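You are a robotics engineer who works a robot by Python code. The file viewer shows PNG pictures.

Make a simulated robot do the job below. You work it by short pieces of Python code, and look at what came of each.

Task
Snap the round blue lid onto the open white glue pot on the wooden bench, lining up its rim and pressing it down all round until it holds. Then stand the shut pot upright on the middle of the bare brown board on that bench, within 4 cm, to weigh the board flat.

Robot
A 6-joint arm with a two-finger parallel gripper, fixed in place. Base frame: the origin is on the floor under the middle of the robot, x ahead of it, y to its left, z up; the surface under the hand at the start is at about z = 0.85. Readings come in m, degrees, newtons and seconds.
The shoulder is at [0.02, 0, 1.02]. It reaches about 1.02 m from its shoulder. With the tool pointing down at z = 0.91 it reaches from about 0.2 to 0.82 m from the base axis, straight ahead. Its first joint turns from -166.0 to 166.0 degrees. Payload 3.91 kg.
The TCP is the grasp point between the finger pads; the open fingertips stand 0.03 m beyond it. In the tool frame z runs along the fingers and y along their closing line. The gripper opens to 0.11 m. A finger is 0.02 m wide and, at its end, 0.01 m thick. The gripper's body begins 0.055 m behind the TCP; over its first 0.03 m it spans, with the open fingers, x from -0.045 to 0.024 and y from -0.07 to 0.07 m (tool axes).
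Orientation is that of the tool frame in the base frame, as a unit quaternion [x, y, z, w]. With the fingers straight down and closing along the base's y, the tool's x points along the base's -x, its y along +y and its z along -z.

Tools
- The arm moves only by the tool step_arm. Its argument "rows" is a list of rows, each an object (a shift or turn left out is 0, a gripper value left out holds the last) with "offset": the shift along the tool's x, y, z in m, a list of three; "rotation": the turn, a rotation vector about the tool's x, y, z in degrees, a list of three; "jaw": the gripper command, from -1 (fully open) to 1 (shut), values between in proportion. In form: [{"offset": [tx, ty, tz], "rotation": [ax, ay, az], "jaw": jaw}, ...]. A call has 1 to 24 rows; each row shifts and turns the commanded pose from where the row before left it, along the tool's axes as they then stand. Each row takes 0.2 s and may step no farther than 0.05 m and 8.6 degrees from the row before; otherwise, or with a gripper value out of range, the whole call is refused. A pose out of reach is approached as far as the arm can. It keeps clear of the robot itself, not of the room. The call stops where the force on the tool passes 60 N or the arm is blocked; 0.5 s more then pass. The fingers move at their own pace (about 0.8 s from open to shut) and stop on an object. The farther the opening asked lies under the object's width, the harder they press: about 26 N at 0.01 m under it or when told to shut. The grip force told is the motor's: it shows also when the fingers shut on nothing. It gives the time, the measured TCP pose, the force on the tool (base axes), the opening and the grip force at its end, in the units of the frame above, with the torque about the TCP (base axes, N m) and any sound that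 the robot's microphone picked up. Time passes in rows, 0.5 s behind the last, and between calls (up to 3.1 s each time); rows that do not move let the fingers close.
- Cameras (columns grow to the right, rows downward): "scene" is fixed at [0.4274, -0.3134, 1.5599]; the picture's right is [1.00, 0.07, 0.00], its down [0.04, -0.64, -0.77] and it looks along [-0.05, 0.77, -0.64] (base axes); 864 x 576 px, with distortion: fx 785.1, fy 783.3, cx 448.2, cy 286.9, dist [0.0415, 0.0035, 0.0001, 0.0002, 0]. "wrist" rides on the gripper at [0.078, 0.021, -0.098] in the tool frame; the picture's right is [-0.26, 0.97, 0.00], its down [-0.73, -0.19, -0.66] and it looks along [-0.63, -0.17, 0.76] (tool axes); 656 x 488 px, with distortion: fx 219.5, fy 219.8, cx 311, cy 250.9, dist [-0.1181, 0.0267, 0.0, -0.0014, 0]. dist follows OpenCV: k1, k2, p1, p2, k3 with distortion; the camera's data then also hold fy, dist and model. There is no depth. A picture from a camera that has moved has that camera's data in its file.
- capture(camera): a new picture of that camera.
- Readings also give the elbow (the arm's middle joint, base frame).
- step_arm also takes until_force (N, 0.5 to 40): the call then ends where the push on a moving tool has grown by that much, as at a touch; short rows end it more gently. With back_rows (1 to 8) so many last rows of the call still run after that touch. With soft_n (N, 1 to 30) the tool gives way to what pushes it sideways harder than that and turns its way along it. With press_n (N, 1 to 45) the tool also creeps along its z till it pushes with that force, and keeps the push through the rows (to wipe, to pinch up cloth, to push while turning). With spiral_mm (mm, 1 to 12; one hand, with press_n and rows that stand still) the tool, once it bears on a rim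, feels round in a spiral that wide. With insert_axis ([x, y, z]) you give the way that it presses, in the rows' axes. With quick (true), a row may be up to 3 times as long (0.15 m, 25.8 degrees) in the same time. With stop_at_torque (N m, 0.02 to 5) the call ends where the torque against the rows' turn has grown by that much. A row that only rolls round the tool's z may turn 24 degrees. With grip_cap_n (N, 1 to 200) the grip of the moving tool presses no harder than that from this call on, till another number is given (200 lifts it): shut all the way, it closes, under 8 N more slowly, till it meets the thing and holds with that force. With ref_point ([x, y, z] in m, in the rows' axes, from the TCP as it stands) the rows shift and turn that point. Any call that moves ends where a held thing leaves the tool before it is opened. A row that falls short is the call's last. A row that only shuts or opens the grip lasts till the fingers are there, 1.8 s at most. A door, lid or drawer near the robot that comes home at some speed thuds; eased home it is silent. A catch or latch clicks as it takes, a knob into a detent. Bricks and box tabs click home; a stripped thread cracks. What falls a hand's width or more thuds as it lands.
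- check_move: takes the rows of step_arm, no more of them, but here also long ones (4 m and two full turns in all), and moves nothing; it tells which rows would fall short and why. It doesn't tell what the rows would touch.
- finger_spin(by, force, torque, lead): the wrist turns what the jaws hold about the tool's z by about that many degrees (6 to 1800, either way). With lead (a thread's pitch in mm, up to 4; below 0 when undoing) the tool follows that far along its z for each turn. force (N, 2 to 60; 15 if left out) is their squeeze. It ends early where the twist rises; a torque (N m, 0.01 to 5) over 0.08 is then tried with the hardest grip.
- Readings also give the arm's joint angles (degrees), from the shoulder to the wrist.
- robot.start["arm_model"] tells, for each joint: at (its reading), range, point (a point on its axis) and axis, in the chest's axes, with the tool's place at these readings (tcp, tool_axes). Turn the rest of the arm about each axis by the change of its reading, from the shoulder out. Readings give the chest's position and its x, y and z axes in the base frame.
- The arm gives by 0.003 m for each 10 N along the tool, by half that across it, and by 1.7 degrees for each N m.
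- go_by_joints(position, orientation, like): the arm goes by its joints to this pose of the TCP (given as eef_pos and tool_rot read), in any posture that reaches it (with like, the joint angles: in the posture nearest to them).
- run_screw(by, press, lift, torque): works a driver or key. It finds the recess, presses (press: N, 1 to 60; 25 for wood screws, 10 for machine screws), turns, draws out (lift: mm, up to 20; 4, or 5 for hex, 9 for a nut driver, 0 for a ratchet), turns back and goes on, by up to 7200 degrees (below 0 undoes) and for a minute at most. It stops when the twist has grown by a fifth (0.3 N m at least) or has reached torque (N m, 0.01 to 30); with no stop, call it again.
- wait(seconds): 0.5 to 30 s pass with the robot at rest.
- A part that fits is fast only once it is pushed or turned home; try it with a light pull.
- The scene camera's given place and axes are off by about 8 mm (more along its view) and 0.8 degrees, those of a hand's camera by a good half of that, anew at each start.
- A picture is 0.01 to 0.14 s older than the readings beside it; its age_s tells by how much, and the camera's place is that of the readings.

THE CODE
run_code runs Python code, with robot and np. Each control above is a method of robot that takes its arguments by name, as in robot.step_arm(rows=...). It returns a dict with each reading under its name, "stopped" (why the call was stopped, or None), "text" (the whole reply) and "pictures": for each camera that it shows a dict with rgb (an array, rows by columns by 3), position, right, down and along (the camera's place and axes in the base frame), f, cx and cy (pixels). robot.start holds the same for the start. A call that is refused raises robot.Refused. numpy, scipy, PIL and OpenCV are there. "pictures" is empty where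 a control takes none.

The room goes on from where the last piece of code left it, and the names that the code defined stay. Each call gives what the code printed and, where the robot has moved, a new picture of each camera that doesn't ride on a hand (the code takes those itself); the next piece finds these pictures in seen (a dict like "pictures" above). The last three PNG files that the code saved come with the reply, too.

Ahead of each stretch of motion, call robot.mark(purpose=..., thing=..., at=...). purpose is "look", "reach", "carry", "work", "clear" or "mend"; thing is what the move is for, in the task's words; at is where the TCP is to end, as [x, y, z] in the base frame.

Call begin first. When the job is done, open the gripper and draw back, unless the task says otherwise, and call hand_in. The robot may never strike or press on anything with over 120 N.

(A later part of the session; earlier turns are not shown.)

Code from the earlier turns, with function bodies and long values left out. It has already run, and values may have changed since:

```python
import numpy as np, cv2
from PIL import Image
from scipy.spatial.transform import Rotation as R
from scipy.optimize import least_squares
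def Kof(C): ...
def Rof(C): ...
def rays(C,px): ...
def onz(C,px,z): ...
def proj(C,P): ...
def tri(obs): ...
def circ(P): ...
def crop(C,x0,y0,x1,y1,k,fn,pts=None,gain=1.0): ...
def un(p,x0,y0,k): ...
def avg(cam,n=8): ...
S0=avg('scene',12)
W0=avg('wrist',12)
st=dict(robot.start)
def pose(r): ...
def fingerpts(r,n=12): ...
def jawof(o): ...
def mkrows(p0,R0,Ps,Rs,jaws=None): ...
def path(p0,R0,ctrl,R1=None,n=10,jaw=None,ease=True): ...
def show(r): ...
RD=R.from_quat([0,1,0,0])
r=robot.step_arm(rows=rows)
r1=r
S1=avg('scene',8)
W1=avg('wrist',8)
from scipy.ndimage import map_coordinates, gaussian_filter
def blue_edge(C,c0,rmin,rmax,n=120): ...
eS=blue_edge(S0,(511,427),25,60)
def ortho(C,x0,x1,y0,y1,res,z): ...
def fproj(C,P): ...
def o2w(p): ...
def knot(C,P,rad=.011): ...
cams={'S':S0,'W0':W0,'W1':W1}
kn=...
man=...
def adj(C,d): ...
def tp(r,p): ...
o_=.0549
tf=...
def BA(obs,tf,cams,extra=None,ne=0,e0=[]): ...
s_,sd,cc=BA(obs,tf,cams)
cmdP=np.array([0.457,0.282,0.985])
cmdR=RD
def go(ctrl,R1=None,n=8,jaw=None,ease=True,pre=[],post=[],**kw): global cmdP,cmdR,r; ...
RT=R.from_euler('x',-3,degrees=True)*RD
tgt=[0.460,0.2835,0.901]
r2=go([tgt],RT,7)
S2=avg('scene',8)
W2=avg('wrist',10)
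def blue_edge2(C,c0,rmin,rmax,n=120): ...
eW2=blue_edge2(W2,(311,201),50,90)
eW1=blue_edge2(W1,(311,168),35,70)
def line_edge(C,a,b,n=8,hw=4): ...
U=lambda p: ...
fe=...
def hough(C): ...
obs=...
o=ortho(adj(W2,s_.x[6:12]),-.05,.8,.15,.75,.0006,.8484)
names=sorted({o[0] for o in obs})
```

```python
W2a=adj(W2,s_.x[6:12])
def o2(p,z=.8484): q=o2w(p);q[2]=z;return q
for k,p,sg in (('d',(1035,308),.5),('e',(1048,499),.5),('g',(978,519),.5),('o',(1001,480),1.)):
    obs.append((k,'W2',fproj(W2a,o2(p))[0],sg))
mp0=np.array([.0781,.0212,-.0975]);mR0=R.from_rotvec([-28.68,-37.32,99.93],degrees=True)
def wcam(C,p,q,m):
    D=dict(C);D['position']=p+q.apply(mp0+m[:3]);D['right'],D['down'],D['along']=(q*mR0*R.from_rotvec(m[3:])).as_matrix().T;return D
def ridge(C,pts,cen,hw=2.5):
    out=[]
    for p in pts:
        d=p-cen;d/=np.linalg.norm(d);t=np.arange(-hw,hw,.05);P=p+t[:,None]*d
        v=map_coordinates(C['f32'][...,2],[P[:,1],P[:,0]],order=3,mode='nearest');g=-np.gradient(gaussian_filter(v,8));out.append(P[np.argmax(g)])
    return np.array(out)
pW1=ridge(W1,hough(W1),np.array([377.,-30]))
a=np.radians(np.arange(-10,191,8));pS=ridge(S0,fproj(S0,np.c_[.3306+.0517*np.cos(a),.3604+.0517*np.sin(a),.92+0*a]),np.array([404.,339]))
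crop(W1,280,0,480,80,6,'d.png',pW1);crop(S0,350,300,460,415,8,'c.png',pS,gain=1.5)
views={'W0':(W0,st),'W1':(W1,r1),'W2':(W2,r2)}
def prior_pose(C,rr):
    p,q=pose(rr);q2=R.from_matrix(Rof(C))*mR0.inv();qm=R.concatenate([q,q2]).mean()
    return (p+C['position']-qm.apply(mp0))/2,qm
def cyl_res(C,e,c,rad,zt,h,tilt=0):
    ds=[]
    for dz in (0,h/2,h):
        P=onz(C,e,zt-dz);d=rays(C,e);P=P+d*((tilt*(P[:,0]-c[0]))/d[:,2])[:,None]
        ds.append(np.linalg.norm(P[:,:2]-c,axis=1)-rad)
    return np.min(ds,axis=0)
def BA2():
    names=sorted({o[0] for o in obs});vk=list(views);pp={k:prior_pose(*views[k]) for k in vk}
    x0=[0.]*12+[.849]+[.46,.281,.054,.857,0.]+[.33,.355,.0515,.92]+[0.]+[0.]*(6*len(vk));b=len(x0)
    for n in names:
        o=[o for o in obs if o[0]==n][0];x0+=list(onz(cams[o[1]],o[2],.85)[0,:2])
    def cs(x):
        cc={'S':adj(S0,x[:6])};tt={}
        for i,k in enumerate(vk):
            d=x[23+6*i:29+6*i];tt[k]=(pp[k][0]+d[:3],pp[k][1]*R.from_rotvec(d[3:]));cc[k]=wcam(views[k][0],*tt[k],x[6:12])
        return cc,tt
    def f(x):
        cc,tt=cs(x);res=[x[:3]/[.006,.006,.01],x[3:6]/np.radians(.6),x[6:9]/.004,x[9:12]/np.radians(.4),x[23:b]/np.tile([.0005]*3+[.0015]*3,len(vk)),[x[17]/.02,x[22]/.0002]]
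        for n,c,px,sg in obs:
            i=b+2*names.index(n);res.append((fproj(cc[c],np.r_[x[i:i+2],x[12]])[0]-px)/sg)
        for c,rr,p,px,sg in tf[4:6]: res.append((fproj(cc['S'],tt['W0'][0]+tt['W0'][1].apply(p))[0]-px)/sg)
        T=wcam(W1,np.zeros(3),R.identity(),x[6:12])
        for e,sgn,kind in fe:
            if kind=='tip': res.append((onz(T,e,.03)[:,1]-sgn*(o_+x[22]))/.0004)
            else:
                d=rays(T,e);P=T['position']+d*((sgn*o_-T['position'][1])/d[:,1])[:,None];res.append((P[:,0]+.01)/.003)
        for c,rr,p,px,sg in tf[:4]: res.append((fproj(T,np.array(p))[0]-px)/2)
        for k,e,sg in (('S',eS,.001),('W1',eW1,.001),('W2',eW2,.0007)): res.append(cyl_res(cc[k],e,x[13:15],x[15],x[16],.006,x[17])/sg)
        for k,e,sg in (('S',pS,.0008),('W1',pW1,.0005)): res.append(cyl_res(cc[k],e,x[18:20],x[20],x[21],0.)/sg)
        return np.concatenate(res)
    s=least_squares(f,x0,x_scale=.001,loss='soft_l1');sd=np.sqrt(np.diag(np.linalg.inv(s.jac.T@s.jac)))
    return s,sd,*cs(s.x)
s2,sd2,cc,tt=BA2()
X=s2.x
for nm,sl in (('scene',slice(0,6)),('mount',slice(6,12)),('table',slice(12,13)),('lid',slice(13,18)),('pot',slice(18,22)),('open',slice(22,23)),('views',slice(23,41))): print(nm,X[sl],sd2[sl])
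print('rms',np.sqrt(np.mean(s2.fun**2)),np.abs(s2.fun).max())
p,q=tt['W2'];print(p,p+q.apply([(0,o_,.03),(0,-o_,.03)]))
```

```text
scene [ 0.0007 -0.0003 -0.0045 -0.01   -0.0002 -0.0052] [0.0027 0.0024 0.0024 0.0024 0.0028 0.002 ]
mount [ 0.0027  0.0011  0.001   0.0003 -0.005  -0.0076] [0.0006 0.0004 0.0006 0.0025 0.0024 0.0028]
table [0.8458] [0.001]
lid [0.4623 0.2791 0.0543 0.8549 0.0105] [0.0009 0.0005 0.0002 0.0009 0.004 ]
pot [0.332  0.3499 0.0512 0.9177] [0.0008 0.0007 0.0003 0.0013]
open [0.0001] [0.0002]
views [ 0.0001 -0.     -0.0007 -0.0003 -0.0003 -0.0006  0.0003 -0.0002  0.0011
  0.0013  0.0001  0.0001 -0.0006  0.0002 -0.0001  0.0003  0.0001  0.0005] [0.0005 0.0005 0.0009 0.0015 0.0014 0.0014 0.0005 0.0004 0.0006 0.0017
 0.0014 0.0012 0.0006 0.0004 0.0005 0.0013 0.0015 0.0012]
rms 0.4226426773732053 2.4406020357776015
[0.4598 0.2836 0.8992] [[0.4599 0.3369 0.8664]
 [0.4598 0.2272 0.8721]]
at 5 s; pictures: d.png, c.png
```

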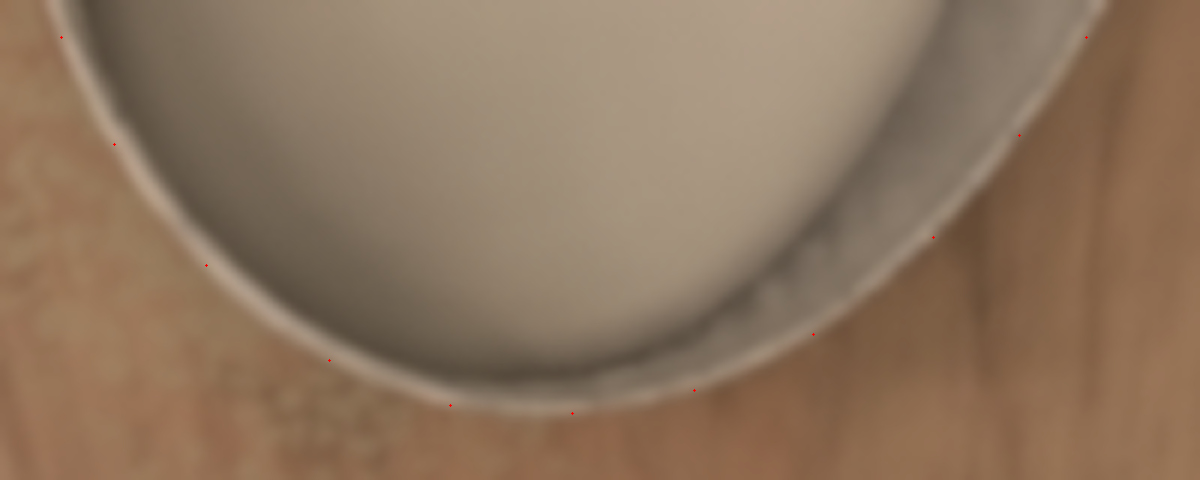

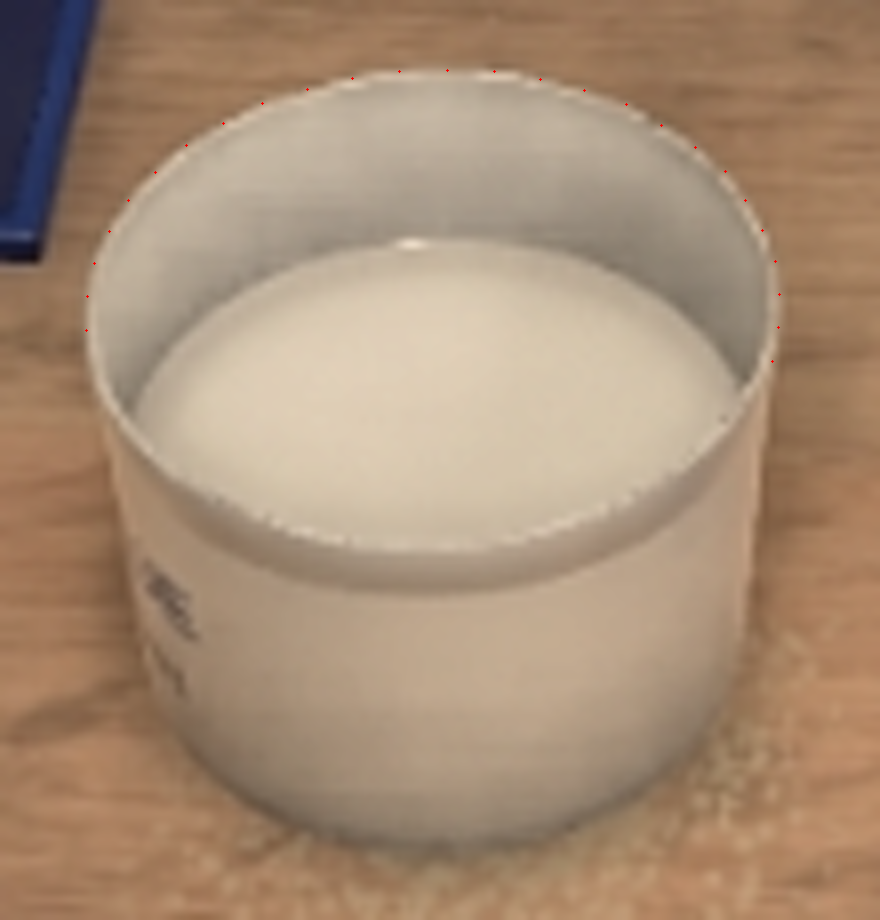

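```python
cmdP=tt['W2'][0].copy();cmdR=RT
def hook(tip,deg):
    q=R.from_euler('x',-deg,degrees=True)*RD;return np.array(tip)-q.apply([0,o_,.03]),q
way=[((.4608,.3367,.863),3.2),((.4618,.3364,.8585),3.6),((.4622,.3360,.854),3.9),((.4622,.3352,.851),4),((.4622,.3340,.850),4),((.4622,.3332,.8498),3.8),
     ((.4622,.3332,.8495),3.0),((.4622,.3333,.849),2.0),((.4622,.3334,.8487),1.0),((.4622,.3335,.8483),0.3),((.4622,.3335,.848),0)]
PQ=[hook(*w_) for w_ in way]
robot.mark(purpose='reach',thing='round blue lid',at=[float(v) for v in PQ[-1][0]])
r3=r=robot.step_arm(rows=mkrows(cmdP,cmdR,[a for a,b in PQ],[b for a,b in PQ]),until_force=5);show(r)
cmdP,cmdR=PQ[-1];print(cmdP)
S3=avg('scene',4); W3=avg('wrist',8)
crop(W3,190,130,460,330,5,'w.png',gain=1.6)
crop(S3,450,378,575,488,8,'c.png',gain=2.0)
```

```text
time: 7.3
eef_pos: [0.4617, 0.2798, 0.886]
tool_rot: [0.0, 1.0, -0.031, 0.001]
contact_force: [-0.4, 0.4, 0.7]
moment: [-0.05, 0.0, 0.01]
opening: 0.1098
grasp_force: 0.1
joint angles: [-33.5, 38.7, 0.0, 90.5, -3.8, 52.8, 35.8]
elbow: [0.2193, 0.1336, 1.3701]
joints allow a turn about the tool's z of: [130.0, -200.0]
chest position: [0.0003, -0.0002, 1.0197]
chest axes: [[1.0, 0.0, 0.0], [0.0, 1.0, 0.0001], [0.0, -0.0001, 1.0]]
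stopped in row 8: the force on the tool changed by as much as was asked; the commanded pose now lies on the row's line, as far along as the tool got
[0.4622 0.2786 0.878 ]
at 7 s; pictures: scene, w.png, c.png
```

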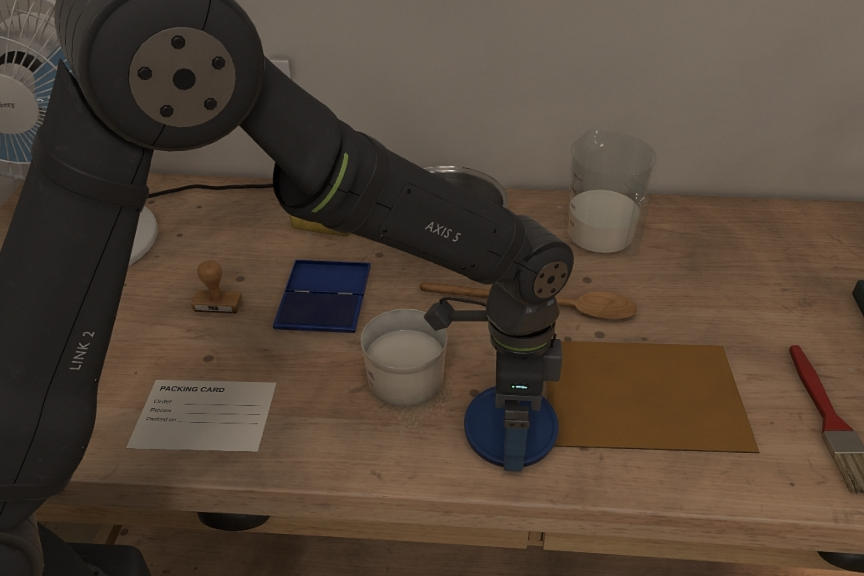

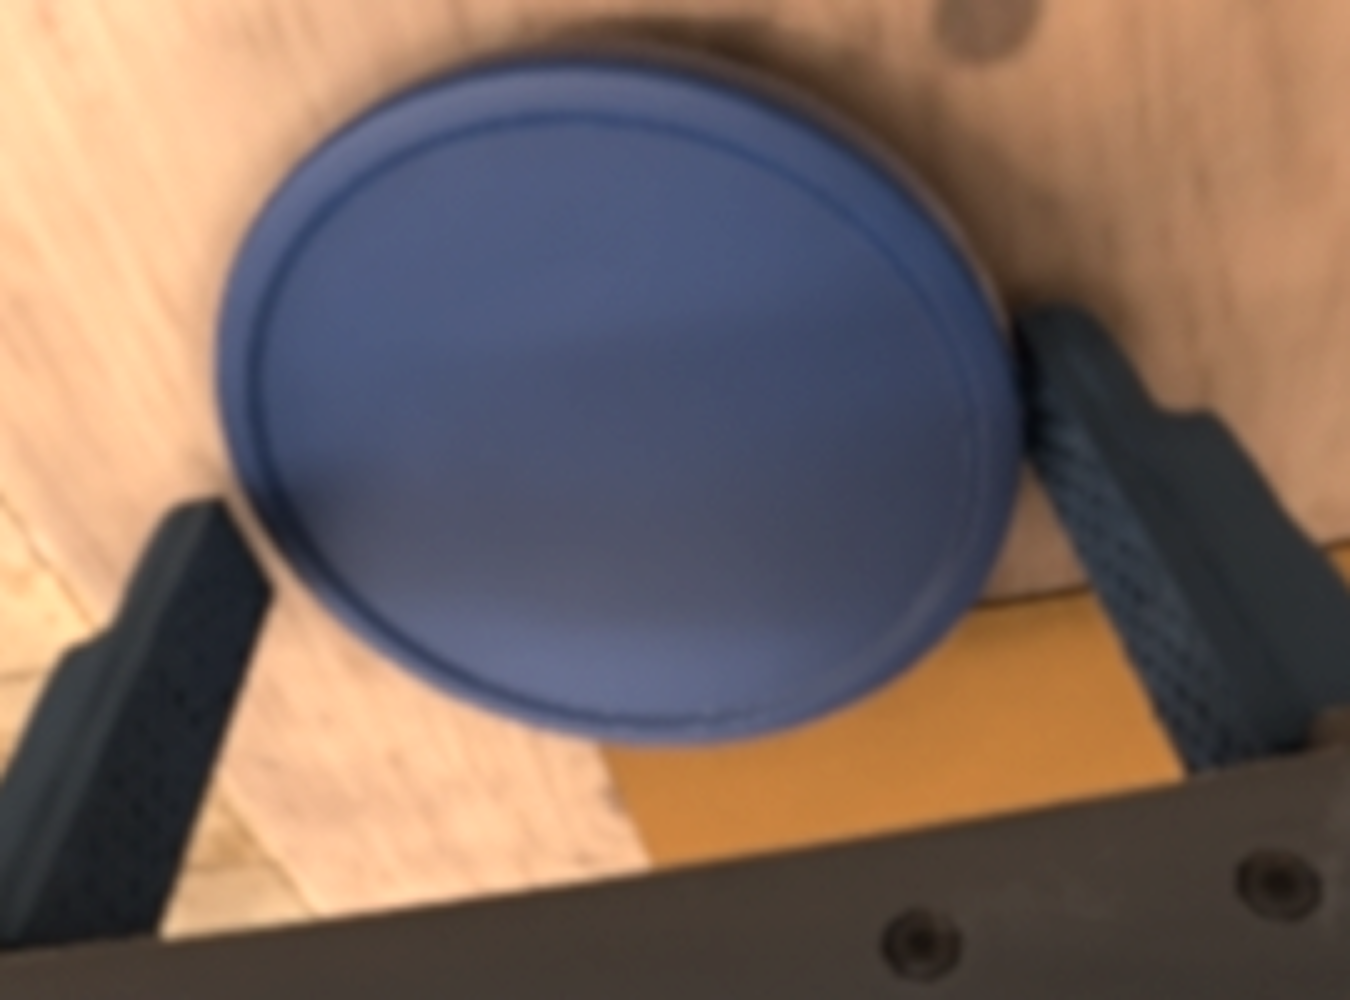

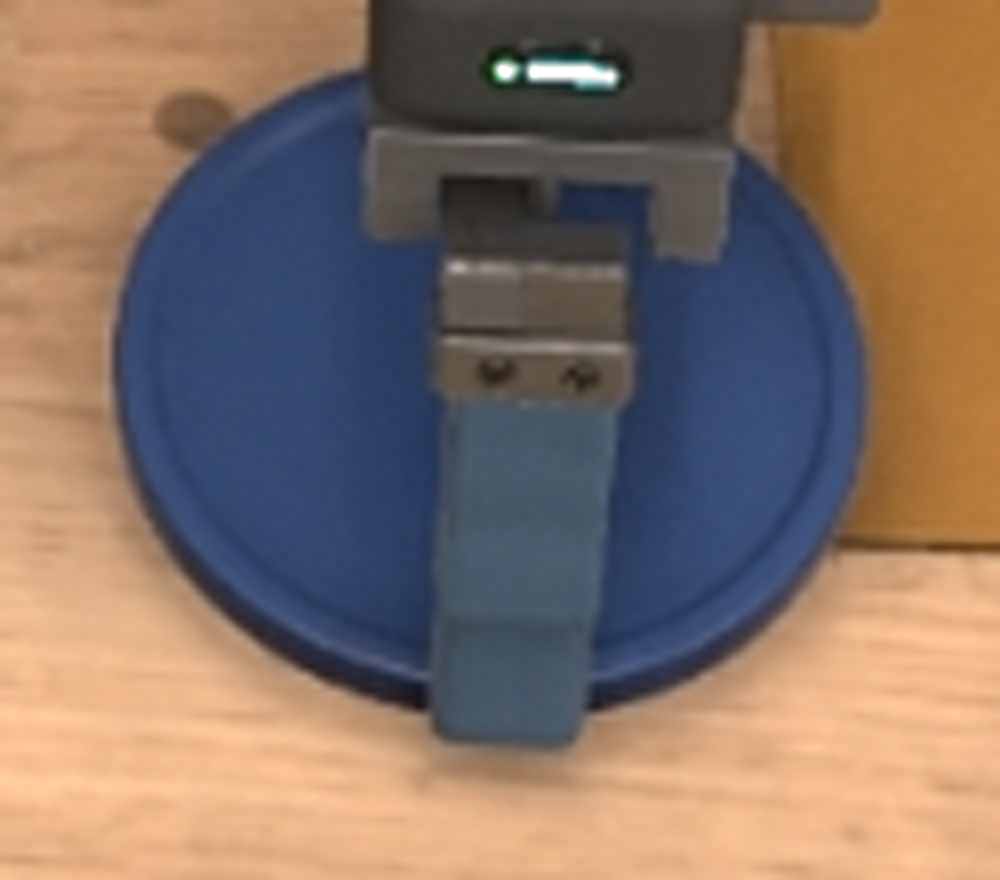

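```python
M=X[6:12];SC=cc['S']
p3,q3=prior_pose(W3,r3);print(p3,(q3*RD.inv()).as_rotvec(degrees=True),p3+q3.apply([(0,o_,.03),(0,-o_,.03)]))
C3=wcam(W3,p3,q3,M)
names=sorted({o[0] for o in obs});KP={n:np.r_[X[41+2*i:43+2*i],X[12]] for i,n in enumerate(names)}
for k in 'fd': print(k,fproj(C3,KP[k]),knot(C3,KP[k]))
e3=blue_edge2(W3,(314,210),50,100)
def sc(Sx): D=dict(SC);D['f32']=Sx['f32'];D['rgb']=Sx['rgb'];return D
eS3=blue_edge(S3,(511,426),25,60);eS3=eS3[(eS3[:,0]<493)|(eS3[:,0]>546)|((eS3[:,1]>440)&((eS3[:,0]<502)|(eS3[:,0]>526)))]
def disc_res(C,e,c,rv,rad,h=.006):
    n=R.from_rotvec([rv[0],rv[1],0]).apply([0,0,1]);d=rays(C,e);o=np.array(C['position']);ds=[]
    for dz in (0,h/2,h):
        cc_=c-n*dz;P=o+d*(((cc_-o)@n)/(d@n))[:,None];ds.append(np.linalg.norm(P-cc_,axis=1)-rad)
    return np.min(ds,axis=0)
def fitlid(L,c0,rad=.0543):
    s=least_squares(lambda x:np.concatenate([disc_res(C,e,x[:3],x[3:5],rad)/.0003 for C,e in L]),list(c0)+[0,0],x_scale=.001,loss='cauchy')
    print('lid',s.x[:3],'tilt',np.degrees(s.x[3:]),'med',np.median(np.abs(s.fun))*.3);return s.x
fitlid([(C3,e3)],[.462,.279,.856]);fitlid([(SC,eS3)],[.462,.279,.856]);x=fitlid([(C3,e3),(SC,eS3)],[.462,.279,.856])
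fitlid([(cc['W2'],eW2)],[.462,.279,.856]);fitlid([(cc['W2'],eW2),(SC,eS)],[.462,.279,.856])
crop(W3,190,100,460,330,5,'w.png',np.vstack([e3,fproj(C3,KP['f'])]),gain=1.6)
```

```text
[0.4623 0.2798 0.8865] [-3.5845 -0.0185 -0.008 ] [[0.4623 0.3327 0.8531]
 [0.4623 0.2231 0.86  ]]
f [[385.7984 130.9457]] [385.3979 133.624 ]
code8:9: RuntimeWarning: divide by zero encountered in divide
  wt=np.clip((bg-o)/(bg-mn)-.35,0,.4)*(rr<rad*.8)
code8:9: RuntimeWarning: invalid value encountered in divide
  wt=np.clip((bg-o)/(bg-mn)-.35,0,.4)*(rr<rad*.8)
Traceback (most recent call last):
  File "code13", line 6, in <module>
    for k in 'fd': print(k,fproj(C3,KP[k]),knot(C3,KP[k]))
                                           ~~~~^^^^^^^^^^
  File "code8", line 6, in knot
    res=.0003;o=ortho(C,P[0]-rad,P[0]+rad,P[1]-rad,P[1]+rad,res,P[2])[...,0]
                ~~~~~^^^^^^^^^^^^^^^^^^^^^^^^^^^^^^^^^^^^^^^^^^^^^^^^
  File "code7", line 3, in ortho
    xs=np.arange(x0,x1,res);ys=np.arange(y1,y0,-res);X,Y=np.meshgrid(xs,ys)
ValueError: arange: cannot compute length
at 7 s; pictures: none, as the robot has not moved
```

```python
e3=blue_edge2(W3,(314,210),50,100)
def sc(Sx): D=dict(SC);D['f32']=Sx['f32'];D['rgb']=Sx['rgb'];return D
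eS3=blue_edge(S3,(511,426),25,60);eS3=eS3[(eS3[:,0]<493)|(eS3[:,0]>546)|((eS3[:,1]>440)&((eS3[:,0]<502)|(eS3[:,0]>526)))]
def disc_res(C,e,c,rv,rad,h=.006):
    n=R.from_rotvec([rv[0],rv[1],0]).apply([0,0,1]);d=rays(C,e);o=np.array(C['position']);ds=[]
    for dz in (0,h/2,h):
        cc_=c-n*dz;P=o+d*(((cc_-o)@n)/(d@n))[:,None];ds.append(np.linalg.norm(P-cc_,axis=1)-rad)
    return np.min(ds,axis=0)
def fitlid(L,c0,rad=.0543):
    s=least_squares(lambda x:np.concatenate([disc_res(C,e,x[:3],x[3:5],rad)/.0003 for C,e in L]),list(c0)+[0,0],x_scale=.001,loss='soft_l1')
    s=least_squares(lambda x:np.concatenate([disc_res(C,e,x[:3],x[3:5],rad)/.0003 for C,e in L]),s.x,x_scale=.001,loss='cauchy')
    print('lid',s.x[:3],'tilt',np.degrees(s.x[3:]),'med',np.median(np.abs(s.fun))*.3);return s.x
fitlid([(C3,e3)],[.462,.279,.856]);fitlid([(SC,eS3)],[.462,.279,.856]);x=fitlid([(C3,e3),(SC,eS3)],[.462,.279,.856])
fitlid([(cc['W2'],eW2)],[.462,.279,.856]);fitlid([(cc['W2'],eW2),(SC,eS)],[.462,.279,.856])
crop(W3,190,100,460,330,5,'w.png',np.vstack([e3,fproj(C3,KP['f'])]),gain=1.6)
crop(W3,350,160,440,250,12,'d.png',gain=2.6)
```

```text
lid [0.4629 0.2761 0.861 ] tilt [7.4166 0.6757] med 0.2042014513612828
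lid [0.4624 0.2795 0.8567] tilt [7.7476 0.204 ] med 0.07449528010374656
lid [0.4625 0.2762 0.8609] tilt [7.2966 0.0923] med 0.1821900454592636
lid [0.4623 0.2788 0.8549] tilt [ 0.5754 -0.7443] med 0.12379640630222345
lid [0.4622 0.2789 0.855 ] tilt [ 0.5848 -0.8497] med 0.14416414185576196
at 7 s; pictures: w.png, d.png
```

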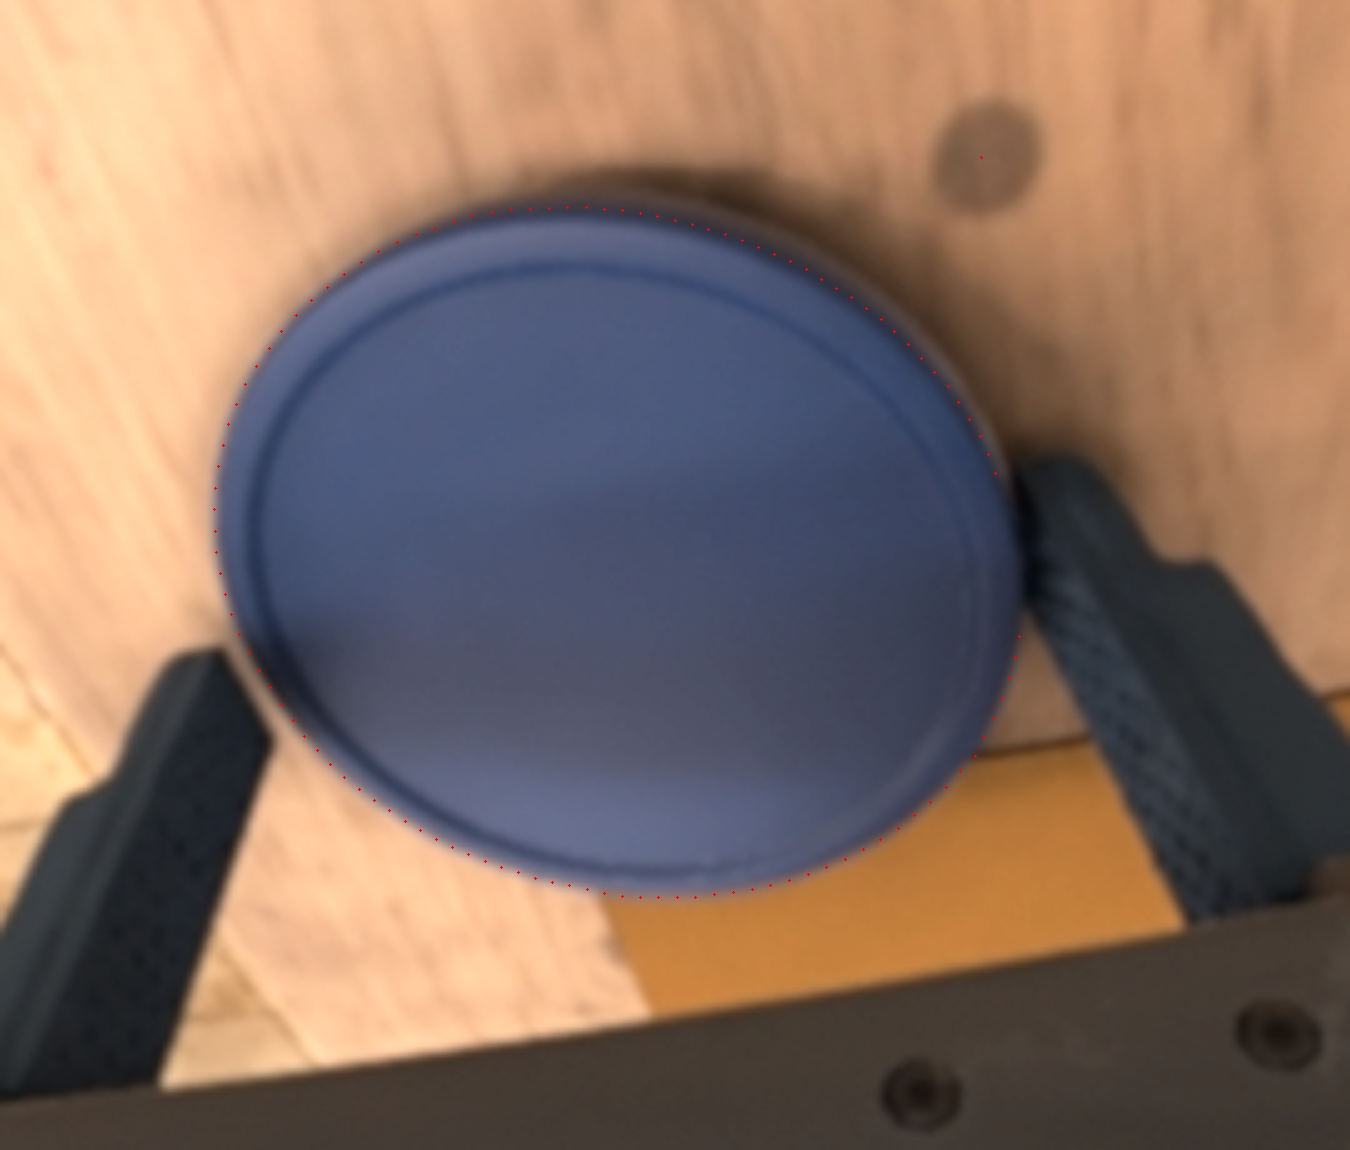

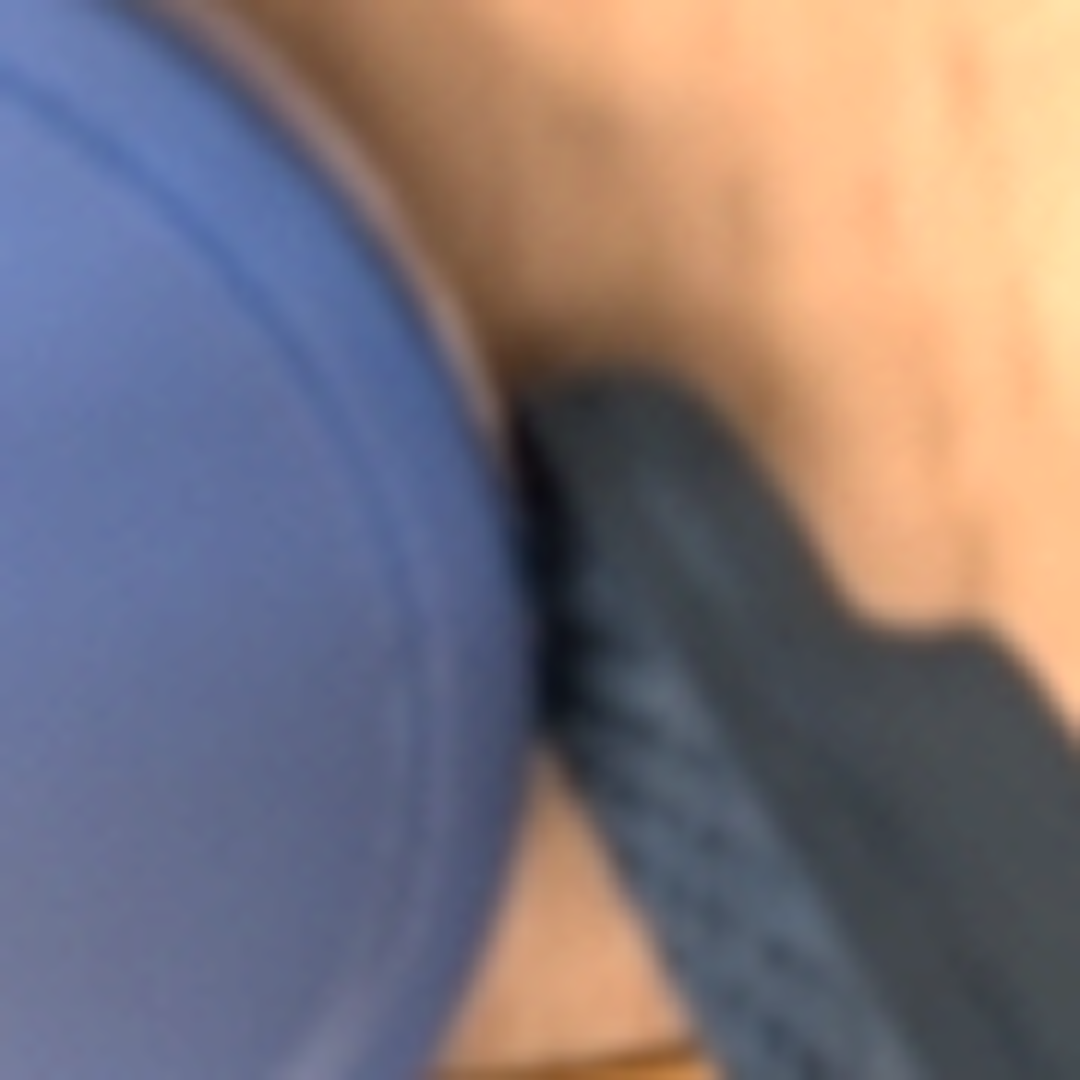

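```python
def groove(C,c,rv,rad=.0487,n=72,hw=3):
    a=np.linspace(0,2*np.pi,n,endpoint=False);P=np.array(c)+R.from_rotvec([rv[0],rv[1],0]).apply(np.c_[rad*np.cos(a),rad*np.sin(a),0*a])
    px=fproj(C,P);cen=px.mean(0);out=[]
    for p in px:
        d=p-cen;d/=np.linalg.norm(d);t=np.arange(-hw-3,hw+3,.1);Q=p+t[:,None]*d
        v=map_coordinates(C['f32'].sum(2),[Q[:,1],Q[:,0]],order=3);g=gaussian_filter(v,10,order=2)[30:-30];j=np.argmax(g)
        if g[j]>.025 and 0<j<len(g)-1: out.append(Q[30+j])
    return np.array(out)
g1=groove(cc['W1'],[.4622,.279,.855],[0,0],hw=2);g2=groove(cc['W2'],[.4622,.279,.855],[0,0]);g3=groove(C3,[.4622,.277,.861],[.125,0])
crop(W3,190,100,460,330,4,'w.png',g3,gain=1.6)
ims=[]
for Sx,(x0,y0) in ((S0,(180,55)),(S1,(488,305)),(S2,(488,355)),(S3,(488,360))):
    ims.append(cv2.resize(np.clip(Sx['f32'][y0:y0+130,x0:x0+56]*2,0,255).astype(np.uint8),None,fx=8,fy=8,interpolation=cv2.INTER_CUBIC))
Image.fromarray(np.hstack(ims)).save('c.png')
crop(W2,220,115,400,280,7,'d.png',g2,gain=1.9)
for C,g in ((cc['W1'],g1),(cc['W2'],g2)):
    for z in (.852,.855,.858): print(z,circ(onz(C,g,z)))
for c,rr,p,px,sg in tf[4:6]: print(fproj(SC,tt['W0'][0]+tt['W0'][1].apply(p))[0]-px)
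for i in (0,1):
    P,e=tri([(SC,tf[4+i][3]),(cc['W0'],tf[2+i][3])]);print(tt['W0'][1].inv().apply(P-tt['W0'][0]),e)
```

```text
0.852 (array([0.4635, 0.2791]), np.float64(0.04950647283320616), np.float64(0.00019764721406996042))
0.855 (array([0.4624, 0.2794]), np.float64(0.04885843385734682), np.float64(0.00019506001504612054))
0.858 (array([0.4612, 0.2797]), np.float64(0.04821039488148647), np.float64(0.0001924728160222874))
0.852 (array([0.464 , 0.2789]), np.float64(0.05012293127304693), np.float64(0.0001525684261414553))
0.855 (array([0.4622, 0.2796]), np.float64(0.04906649986109338), np.float64(0.0001493527706768985))
0.858 (array([0.4604, 0.2803]), np.float64(0.04801006844914277), np.float64(0.00014613711521234212))
[-2.4406 -1.9725]
[-2.23   -2.1443]
[0.008 0.056 0.033] [array([-0.,  0.]), array([0., 0.])]
[-0.0118  0.056   0.0332] [array([ 0., -0.]), array([-0., -0.])]
at 7 s; pictures: w.png, c.png, d.png
```

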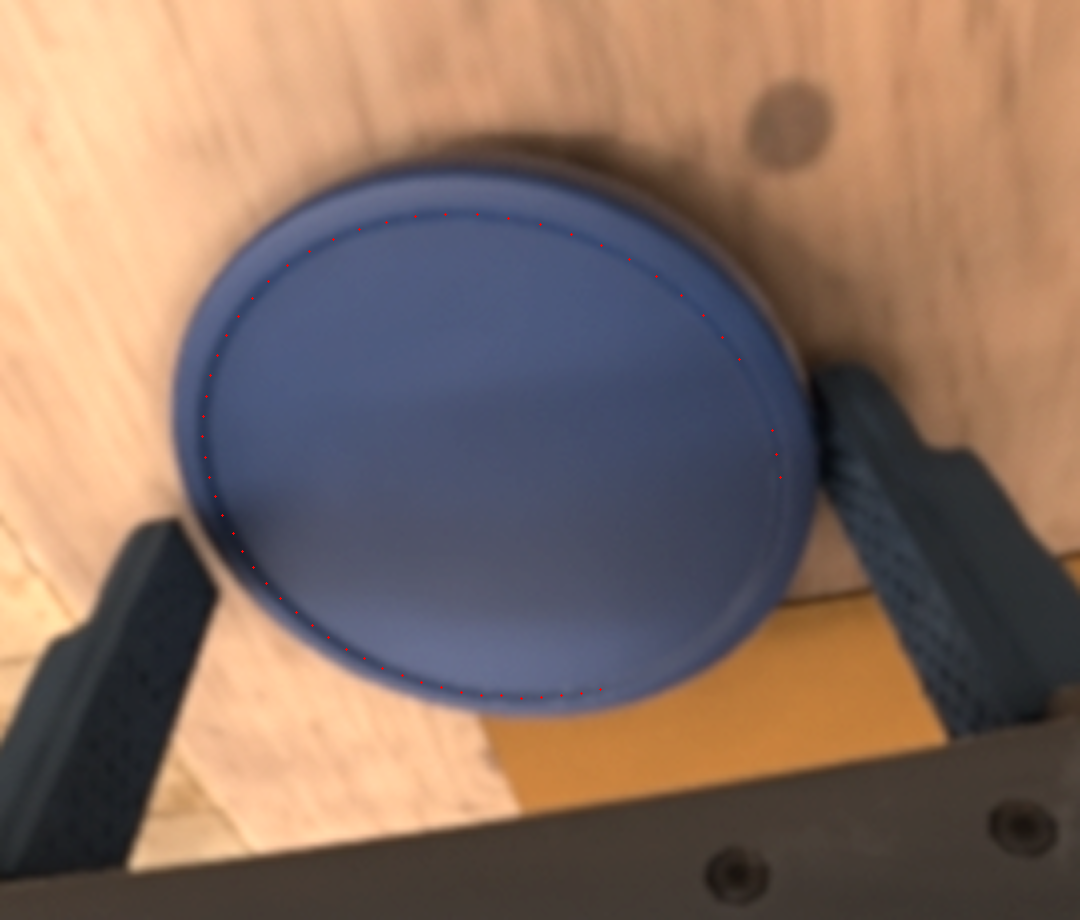

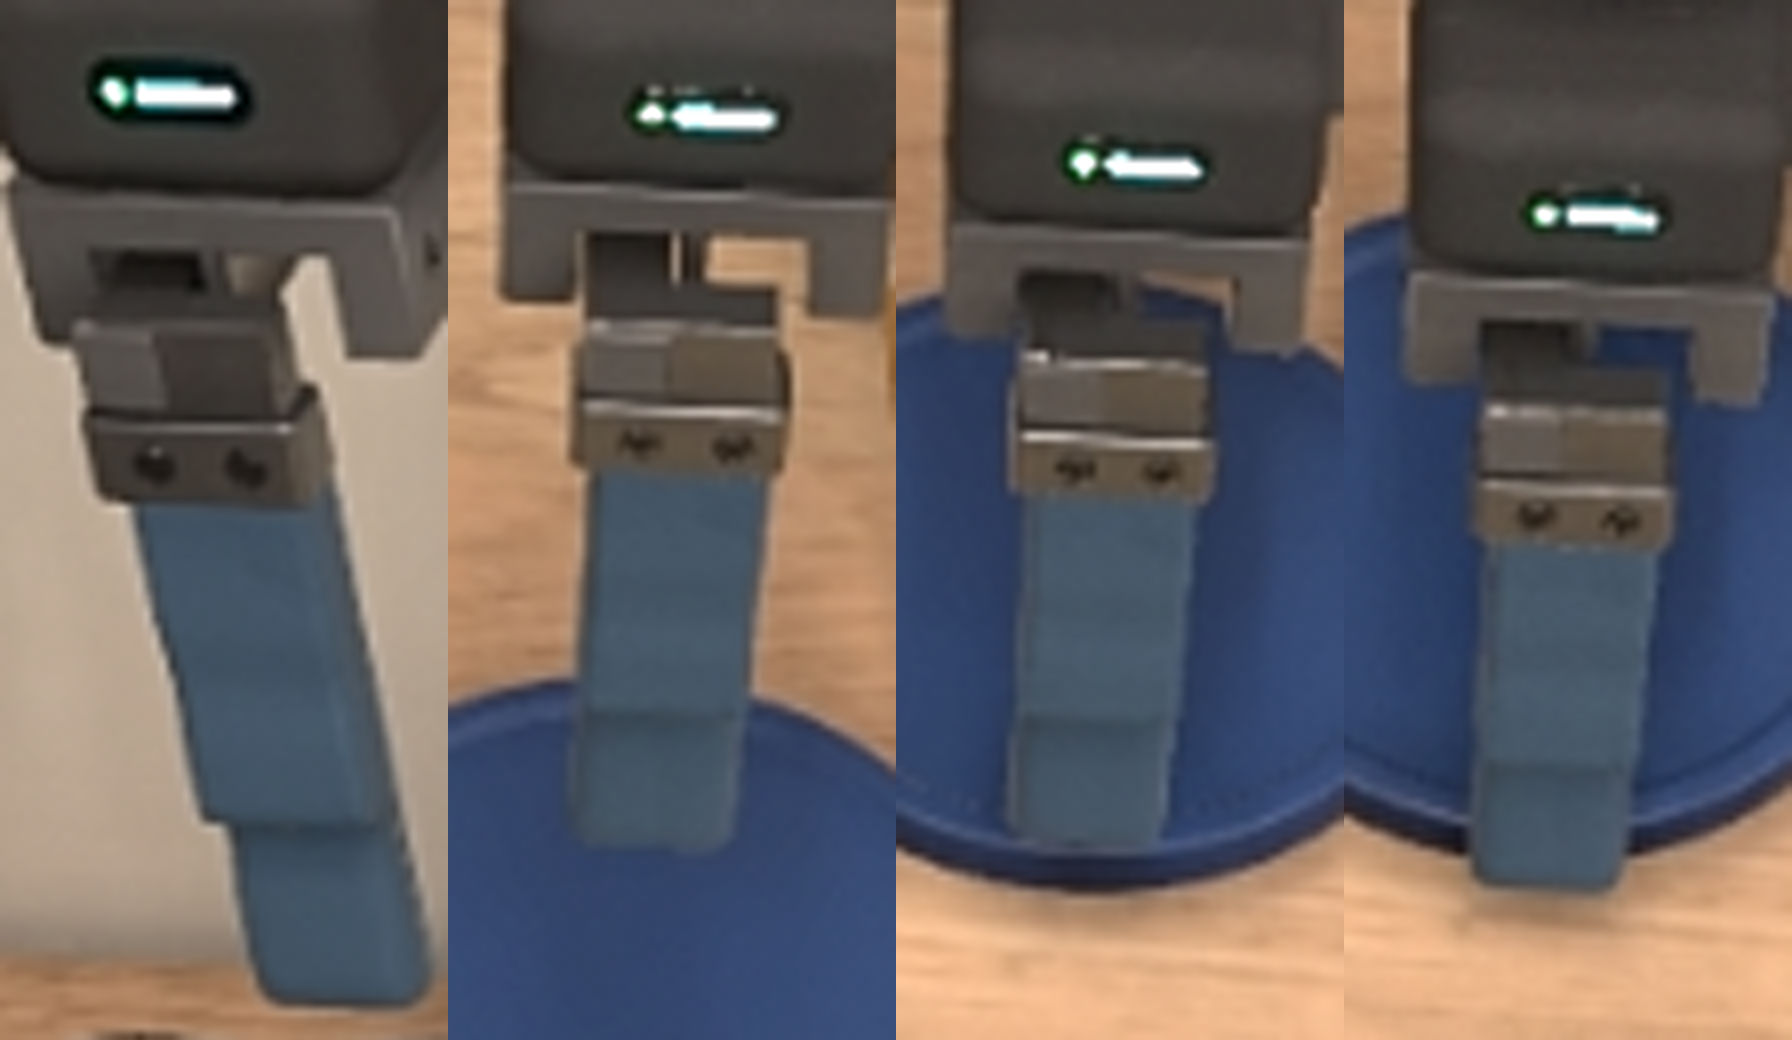

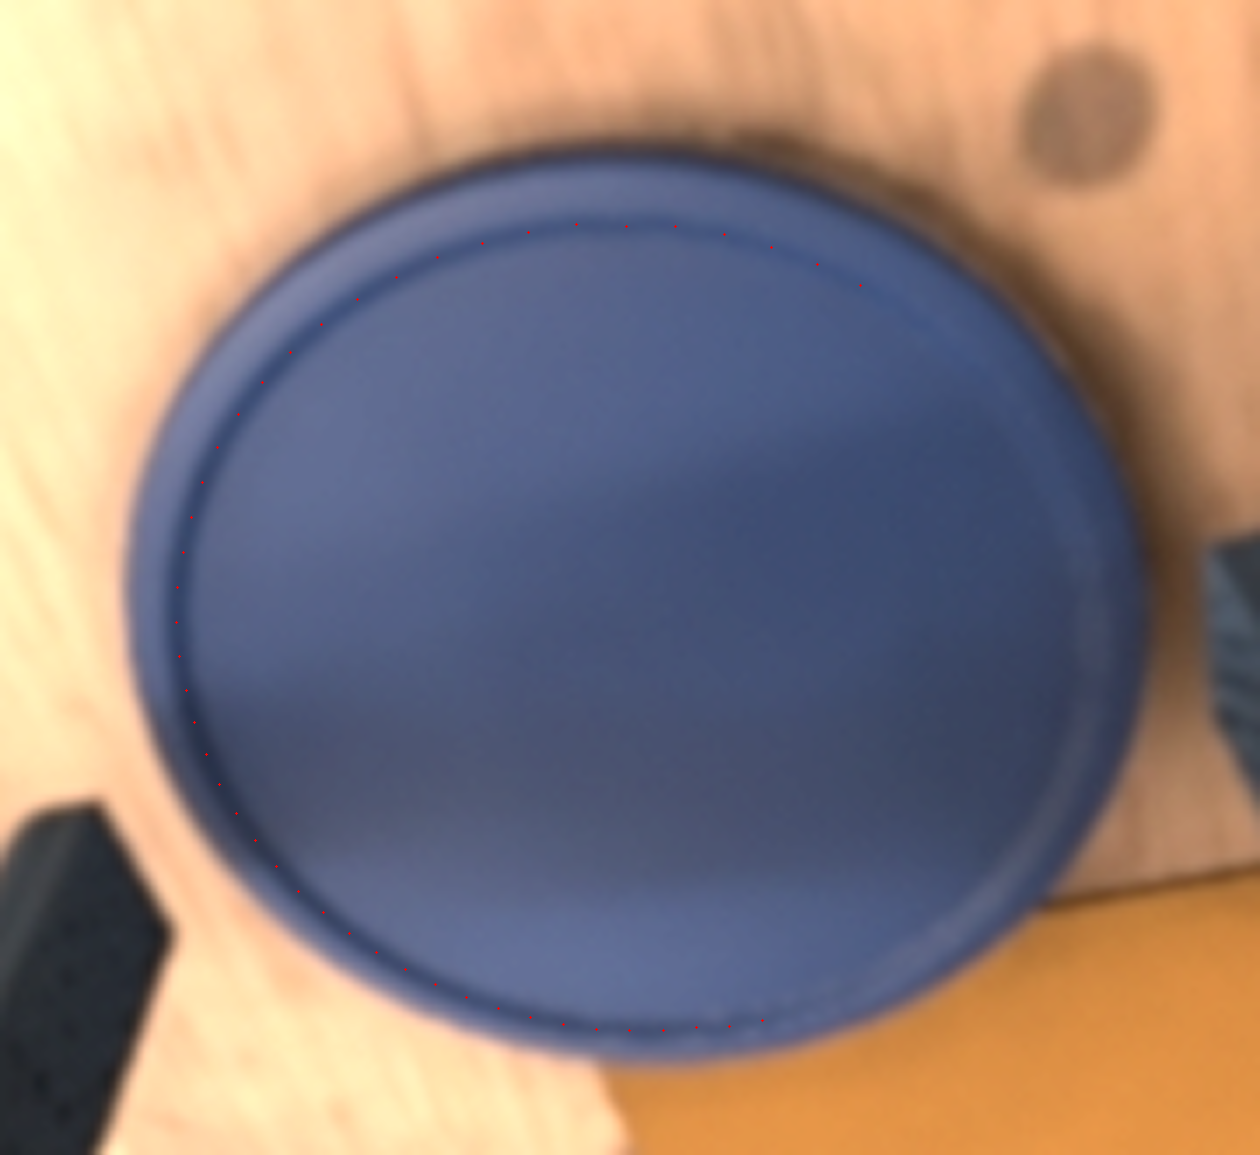

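```python
views['W3']=(W3,r3);cams['W3']=W3
obs.append(('f','W3',un((988,156),190,100,5),.25))
offs={'W0':(0,180,55),'W1':(448,488,305),'W2':(896,488,355),'W3':(1344,488,360)}
def uu(k,p): return un((p[0]-offs[k][0],p[1]),offs[k][1],offs[k][2],8)
tfx={'led':{'W0':(115,91),'W1':(651,113),'W2':(1084,162),'W3':(1545,214)},'s1':{'W0':(153,463),'W1':(640,442),'W2':(1076,467),'W3':(1536,516)},'s2':{'W0':(246,467),'W1':(733,447),'W2':(1162,471),'W3':(1620,520)}}
tfx={n:{k:uu(k,p) for k,p in d.items()} for n,d in tfx.items()}
def BA3():
    names=sorted({o[0] for o in obs});vk=list(views);pp={k:prior_pose(*views[k]) for k in vk}
    par={'sc':[0]*6,'m':[0]*6,'tz':[.849],'lid':[.462,.279,.857,0,0],'lid3':[.462,.277,.863,.12,0],'lr':[.0543,.0487,0.],'pot':[.33,.352,.0515,.92],'fg':[.055,.01],
         'led':[0,-.06,-.09],'s1':[.005,-.08,-.04],'s2':[-.005,-.08,-.04]}
    for k in vk: par['v'+k]=[0]*6
    for n in names:
        o=[o for o in obs if o[0]==n][0];par['k'+n]=list(onz(cams[o[1]],o[2],.85)[0,:2])
    ix={};i=0
    for k,v in par.items(): ix[k]=slice(i,i+len(v));i+=len(v)
    def cs(P):
        cc={'S':adj(S0,P['sc'])};tt={}
        for k in vk:
            d=P['v'+k];tt[k]=(pp[k][0]+d[:3],pp[k][1]*R.from_rotvec(d[3:]));cc[k]=wcam(views[k][0],*tt[k],P['m'])
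        return cc,tt
    def f(x):
        P={k:x[s] for k,s in ix.items()};cc,tt=cs(P)
        res=[P['sc']/([.006,.006,.01]+[.0105]*3),P['m']/([.004]*3+[.007]*3)]+[P['v'+k]/([.0005]*3+[.0015]*3) for k in vk]+[P['lid'][3:]/.02,[P['lr'][2]/.001]]
        for n,c,px,sg in obs: res.append((fproj(cc[c],np.r_[P['k'+n],P['tz']])[0]-px)/sg)
        g,hw=P['fg'];fp=lambda p:np.array([np.sign(p[0])*hw,np.sign(p[1])*g,.03])
        for c,rr,p,px,sg in tf[4:6]: res.append((fproj(cc['S'],tt['W0'][0]+tt['W0'][1].apply(fp(p)))[0]-px)/.4)
        for n,d in tfx.items():
            for k,px in d.items(): res.append((fproj(cc['S'],tt[k][0]+tt[k][1].apply(P[n]))[0]-px)/.3)
        res.append([(P['s1'][0]+P['s2'][0])/.0005])
        T=wcam(W1,np.zeros(3),R.identity(),P['m'])
        for e,sgn,kind in fe:
            if kind=='tip': res.append((onz(T,e,.03)[:,1]-sgn*g)/.0004)
        for c,rr,p,px,sg in tf[:4]: res.append((fproj(T,fp(p))[0]-px)/1)
        L=P['lid'];rad,rg,dg=P['lr'];up=np.array([0,0,dg])
        res.append(disc_res(cc['S'],eS,L[:3],L[3:],rad,.007)/.001)
        for k,e,gg,L in (('W1',eW1,g1,L),('W2',eW2,g2,L),('W3',e3,g3,P['lid3'])):
            e=e[e[:,1]>e[:,1].mean()-15]
            res+= [disc_res(cc[k],e,L[:3],L[3:],rad,0)/.0007,disc_res(cc[k],gg,L[:3]+up,L[3:],rg,0)/.0005]
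        res.append(disc_res(cc['S'],eS3,L[:3],L[3:],rad,.007)/.001)
        for k,e,sg in (('S',pS,.0008),('W1',pW1,.0005)): res.append(cyl_res(cc[k],e,P['pot'][:2],P['pot'][2],P['pot'][3],0.)/sg)
        return np.concatenate(res)
    s=least_squares(f,np.concatenate([np.array(v,float) for v in par.values()]),x_scale=.001,loss='soft_l1',max_nfev=25);sd=np.sqrt(np.diag(np.linalg.inv(s.jac.T@s.jac)))
    P={k:s.x[q] for k,q in ix.items()}
    for k in P:
        if k[0]!='k': print(k,P[k],sd[ix[k]])
    print('rms',np.sqrt(np.mean(s.fun**2)),np.sort(np.abs(s.fun))[-8:])
    return P,*cs(P)
PP,cc,tt=BA3();M=PP['m'];SC=cc['S']
p,q=tt['W3'];g=PP['fg'][0];print(p,(q*RD.inv()).as_rotvec(degrees=True),p+q.apply([(0,g,.03),(0,-g,.03)]))
L=PP['lid3'];rad=PP['lr'][0];print(L[:3]+R.from_rotvec([L[3],L[4],0]).apply([(0,rad,0),(0,rad,-.007),(0,-rad,0),(0,-rad,-.007)]))
```

```text
sc [-0.005   0.002  -0.007  -0.0043  0.004  -0.0032] [0.0021 0.002  0.0019 0.0021 0.0025 0.0014]
m [ 0.0045  0.0006 -0.0021  0.0033 -0.0007 -0.0024] [0.0004 0.0004 0.0006 0.0022 0.0022 0.0022]
tz [0.8492] [0.0008]
lid [ 0.4599  0.2796  0.8581  0.0099 -0.015 ] [0.0005 0.0005 0.0008 0.0037 0.0042]
lid3 [0.4599 0.2766 0.864  0.1216 0.0026] [0.0005 0.0005 0.0008 0.0044 0.0043]
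lr [ 0.0541  0.0485 -0.0002] [0.0002 0.0002 0.0002]
pot [0.3302 0.3496 0.0511 0.9222] [0.0005 0.0007 0.0003 0.0011]
fg [0.0562 0.0098] [0.0003 0.0003]
led [ 0.0065 -0.0564 -0.0875] [0.0003 0.0013 0.0009]
s1 [ 0.0055 -0.0713 -0.0484] [0.0003 0.0013 0.0009]
s2 [-0.0054 -0.071  -0.0482] [0.0003 0.0013 0.0009]
vW0 [ 0.0002 -0.0001  0.0003  0.0004 -0.0008 -0.0001] [0.0005 0.0005 0.0005 0.0013 0.0015 0.0012]
vW1 [ 0.0002 -0.0009  0.0006  0.0001 -0.0003  0.0003] [0.0003 0.0005 0.0004 0.0011 0.0012 0.0011]
vW2 [-0.0004  0.0001 -0.0004  0.0007  0.0007 -0.0001] [0.0003 0.0004 0.0005 0.0012 0.0014 0.0011]
vW3 [-0.0001 -0.0009 -0.0003 -0.0007  0.0003  0.0001] [0.0003 0.0005 0.0005 0.0015 0.0014 0.0013]
rms 0.31791815102872223 [1.1169 1.1334 1.3774 1.3797 1.8065 1.8405 2.1209 2.1497]
[0.4622 0.2789 0.8861] [-3.5466 -0.0035 -0.0127] [[0.4622 0.3332 0.8527]
 [0.4622 0.2209 0.8597]]
[[0.4599 0.3302 0.8705]
 [0.4599 0.3311 0.8636]
 [0.4599 0.2229 0.8574]
 [0.4599 0.2238 0.8505]]
at 7 s; pictures: none, as the robot has not moved
```

```python
cmdP,cmdR=tt['W3'][0].copy(),tt['W3'][1]
print('tip now',cmdP+cmdR.apply([0,o_,.03]))
P_,Q_=hook((.4612,.3336,.8527),5.3)
robot.mark(purpose='mend',thing='round blue lid',at=[float(v) for v in P_])
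r4=go([P_],Q_,3)
KP={k[1:]:np.r_[v,PP['tz']] for k,v in PP.items() if k[0]=='k'}
RAD,RG=PP['lr'][:2];GV=PP['fg'][0]
def look(rr,c0,rv0=(0,0),useknot=True,fn='w.png'):
    Wn=avg('wrist',8);p,q=prior_pose(Wn,rr);C=wcam(Wn,p,q,M)
    if useknot:
        d=KP['f']-onz(C,knot(C,KP['f'],.009),KP['f'][2])[0];p=p+d;C=wcam(Wn,p,q,M);print('knot corr',d)
    cen=fproj(C,np.array(c0))[0];e=blue_edge2(Wn,cen-[0,8],45,105);e=e[e[:,1]>e[:,1].mean()-15]
    x=np.r_[c0,rv0]
    for it in range(3):
        gg=groove(C,x[:3],x[3:],RG) if it else None
        f=lambda x:np.concatenate([disc_res(C,e,x[:3],x[3:],RAD,0)/.0003]+([disc_res(C,gg,x[:3],x[3:],RG,0)/.0002] if it else [(x[3:]-rv0)/.05]))
        s=least_squares(f,x,x_scale=.001,loss='soft_l1');x=s.x
    Rl=R.from_rotvec([x[3],x[4],0])
    print('tool',p,(q*RD.inv()).as_rotvec(degrees=True));print('lid',x[:3],np.degrees(x[3:]),'res',np.median(np.abs(s.fun)))
    print('lid in tool',q.inv().apply(x[:3]-p),'normal',q.inv().apply(Rl.apply([0,0,1])))
    print('tips',p+q.apply([(0,GV,.03),(0,-GV,.03)]));print('lid edges',x[:3]+Rl.apply([(0,RAD,0),(0,-RAD,0)]))
    crop(Wn,180,110,470,330,5,fn,np.vstack([e,gg]),gain=1.6)
    return C,p,q,x
C4,p4,q4,x4=look(r4,[.46,.278,.858])
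```

```text
tip now [0.4622 0.3318 0.8528]
time: 8.2
eef_pos: [0.4623, 0.2837, 0.8868]
tool_rot: [0.0, 0.999, -0.04, 0.001]
contact_force: [-0.3, 0.3, -0.3]
moment: [-0.01, 0.02, 0.01]
opening: 0.1098
grasp_force: 0.1
joint angles: [-34.1, 38.9, 0.0, 89.9, -4.7, 53.7, 37.1]
elbow: [0.219, 0.1331, 1.364]
joints allow a turn about the tool's z of: [130.0, -210.0]
chest position: [0.0003, -0.0001, 1.0197]
chest axes: [[1.0, 0.0, 0.0], [0.0, 1.0, -0.0001], [0.0, 0.0001, 1.0]]
cmd [0.4612 0.2817 0.8876] err [ 0.0011  0.002  -0.0008] stopped None
knot corr [-0.001  -0.0005  0.    ]
tool [0.4609 0.2829 0.8866] [-4.6284 -0.1303  0.0143]
lid [0.4592 0.279  0.8579] [ 0.2777 -1.2746] res 0.2818874837048092
lid in tool [ 0.0017 -0.0016  0.0288] normal [ 0.02   -0.0855 -0.9961]
tips [[0.461  0.3365 0.8521]
 [0.461  0.2244 0.8612]]
lid edges [[0.4592 0.333  0.8582]
 [0.4592 0.2249 0.8577]]
at 8 s; pictures: scene, w.png
```

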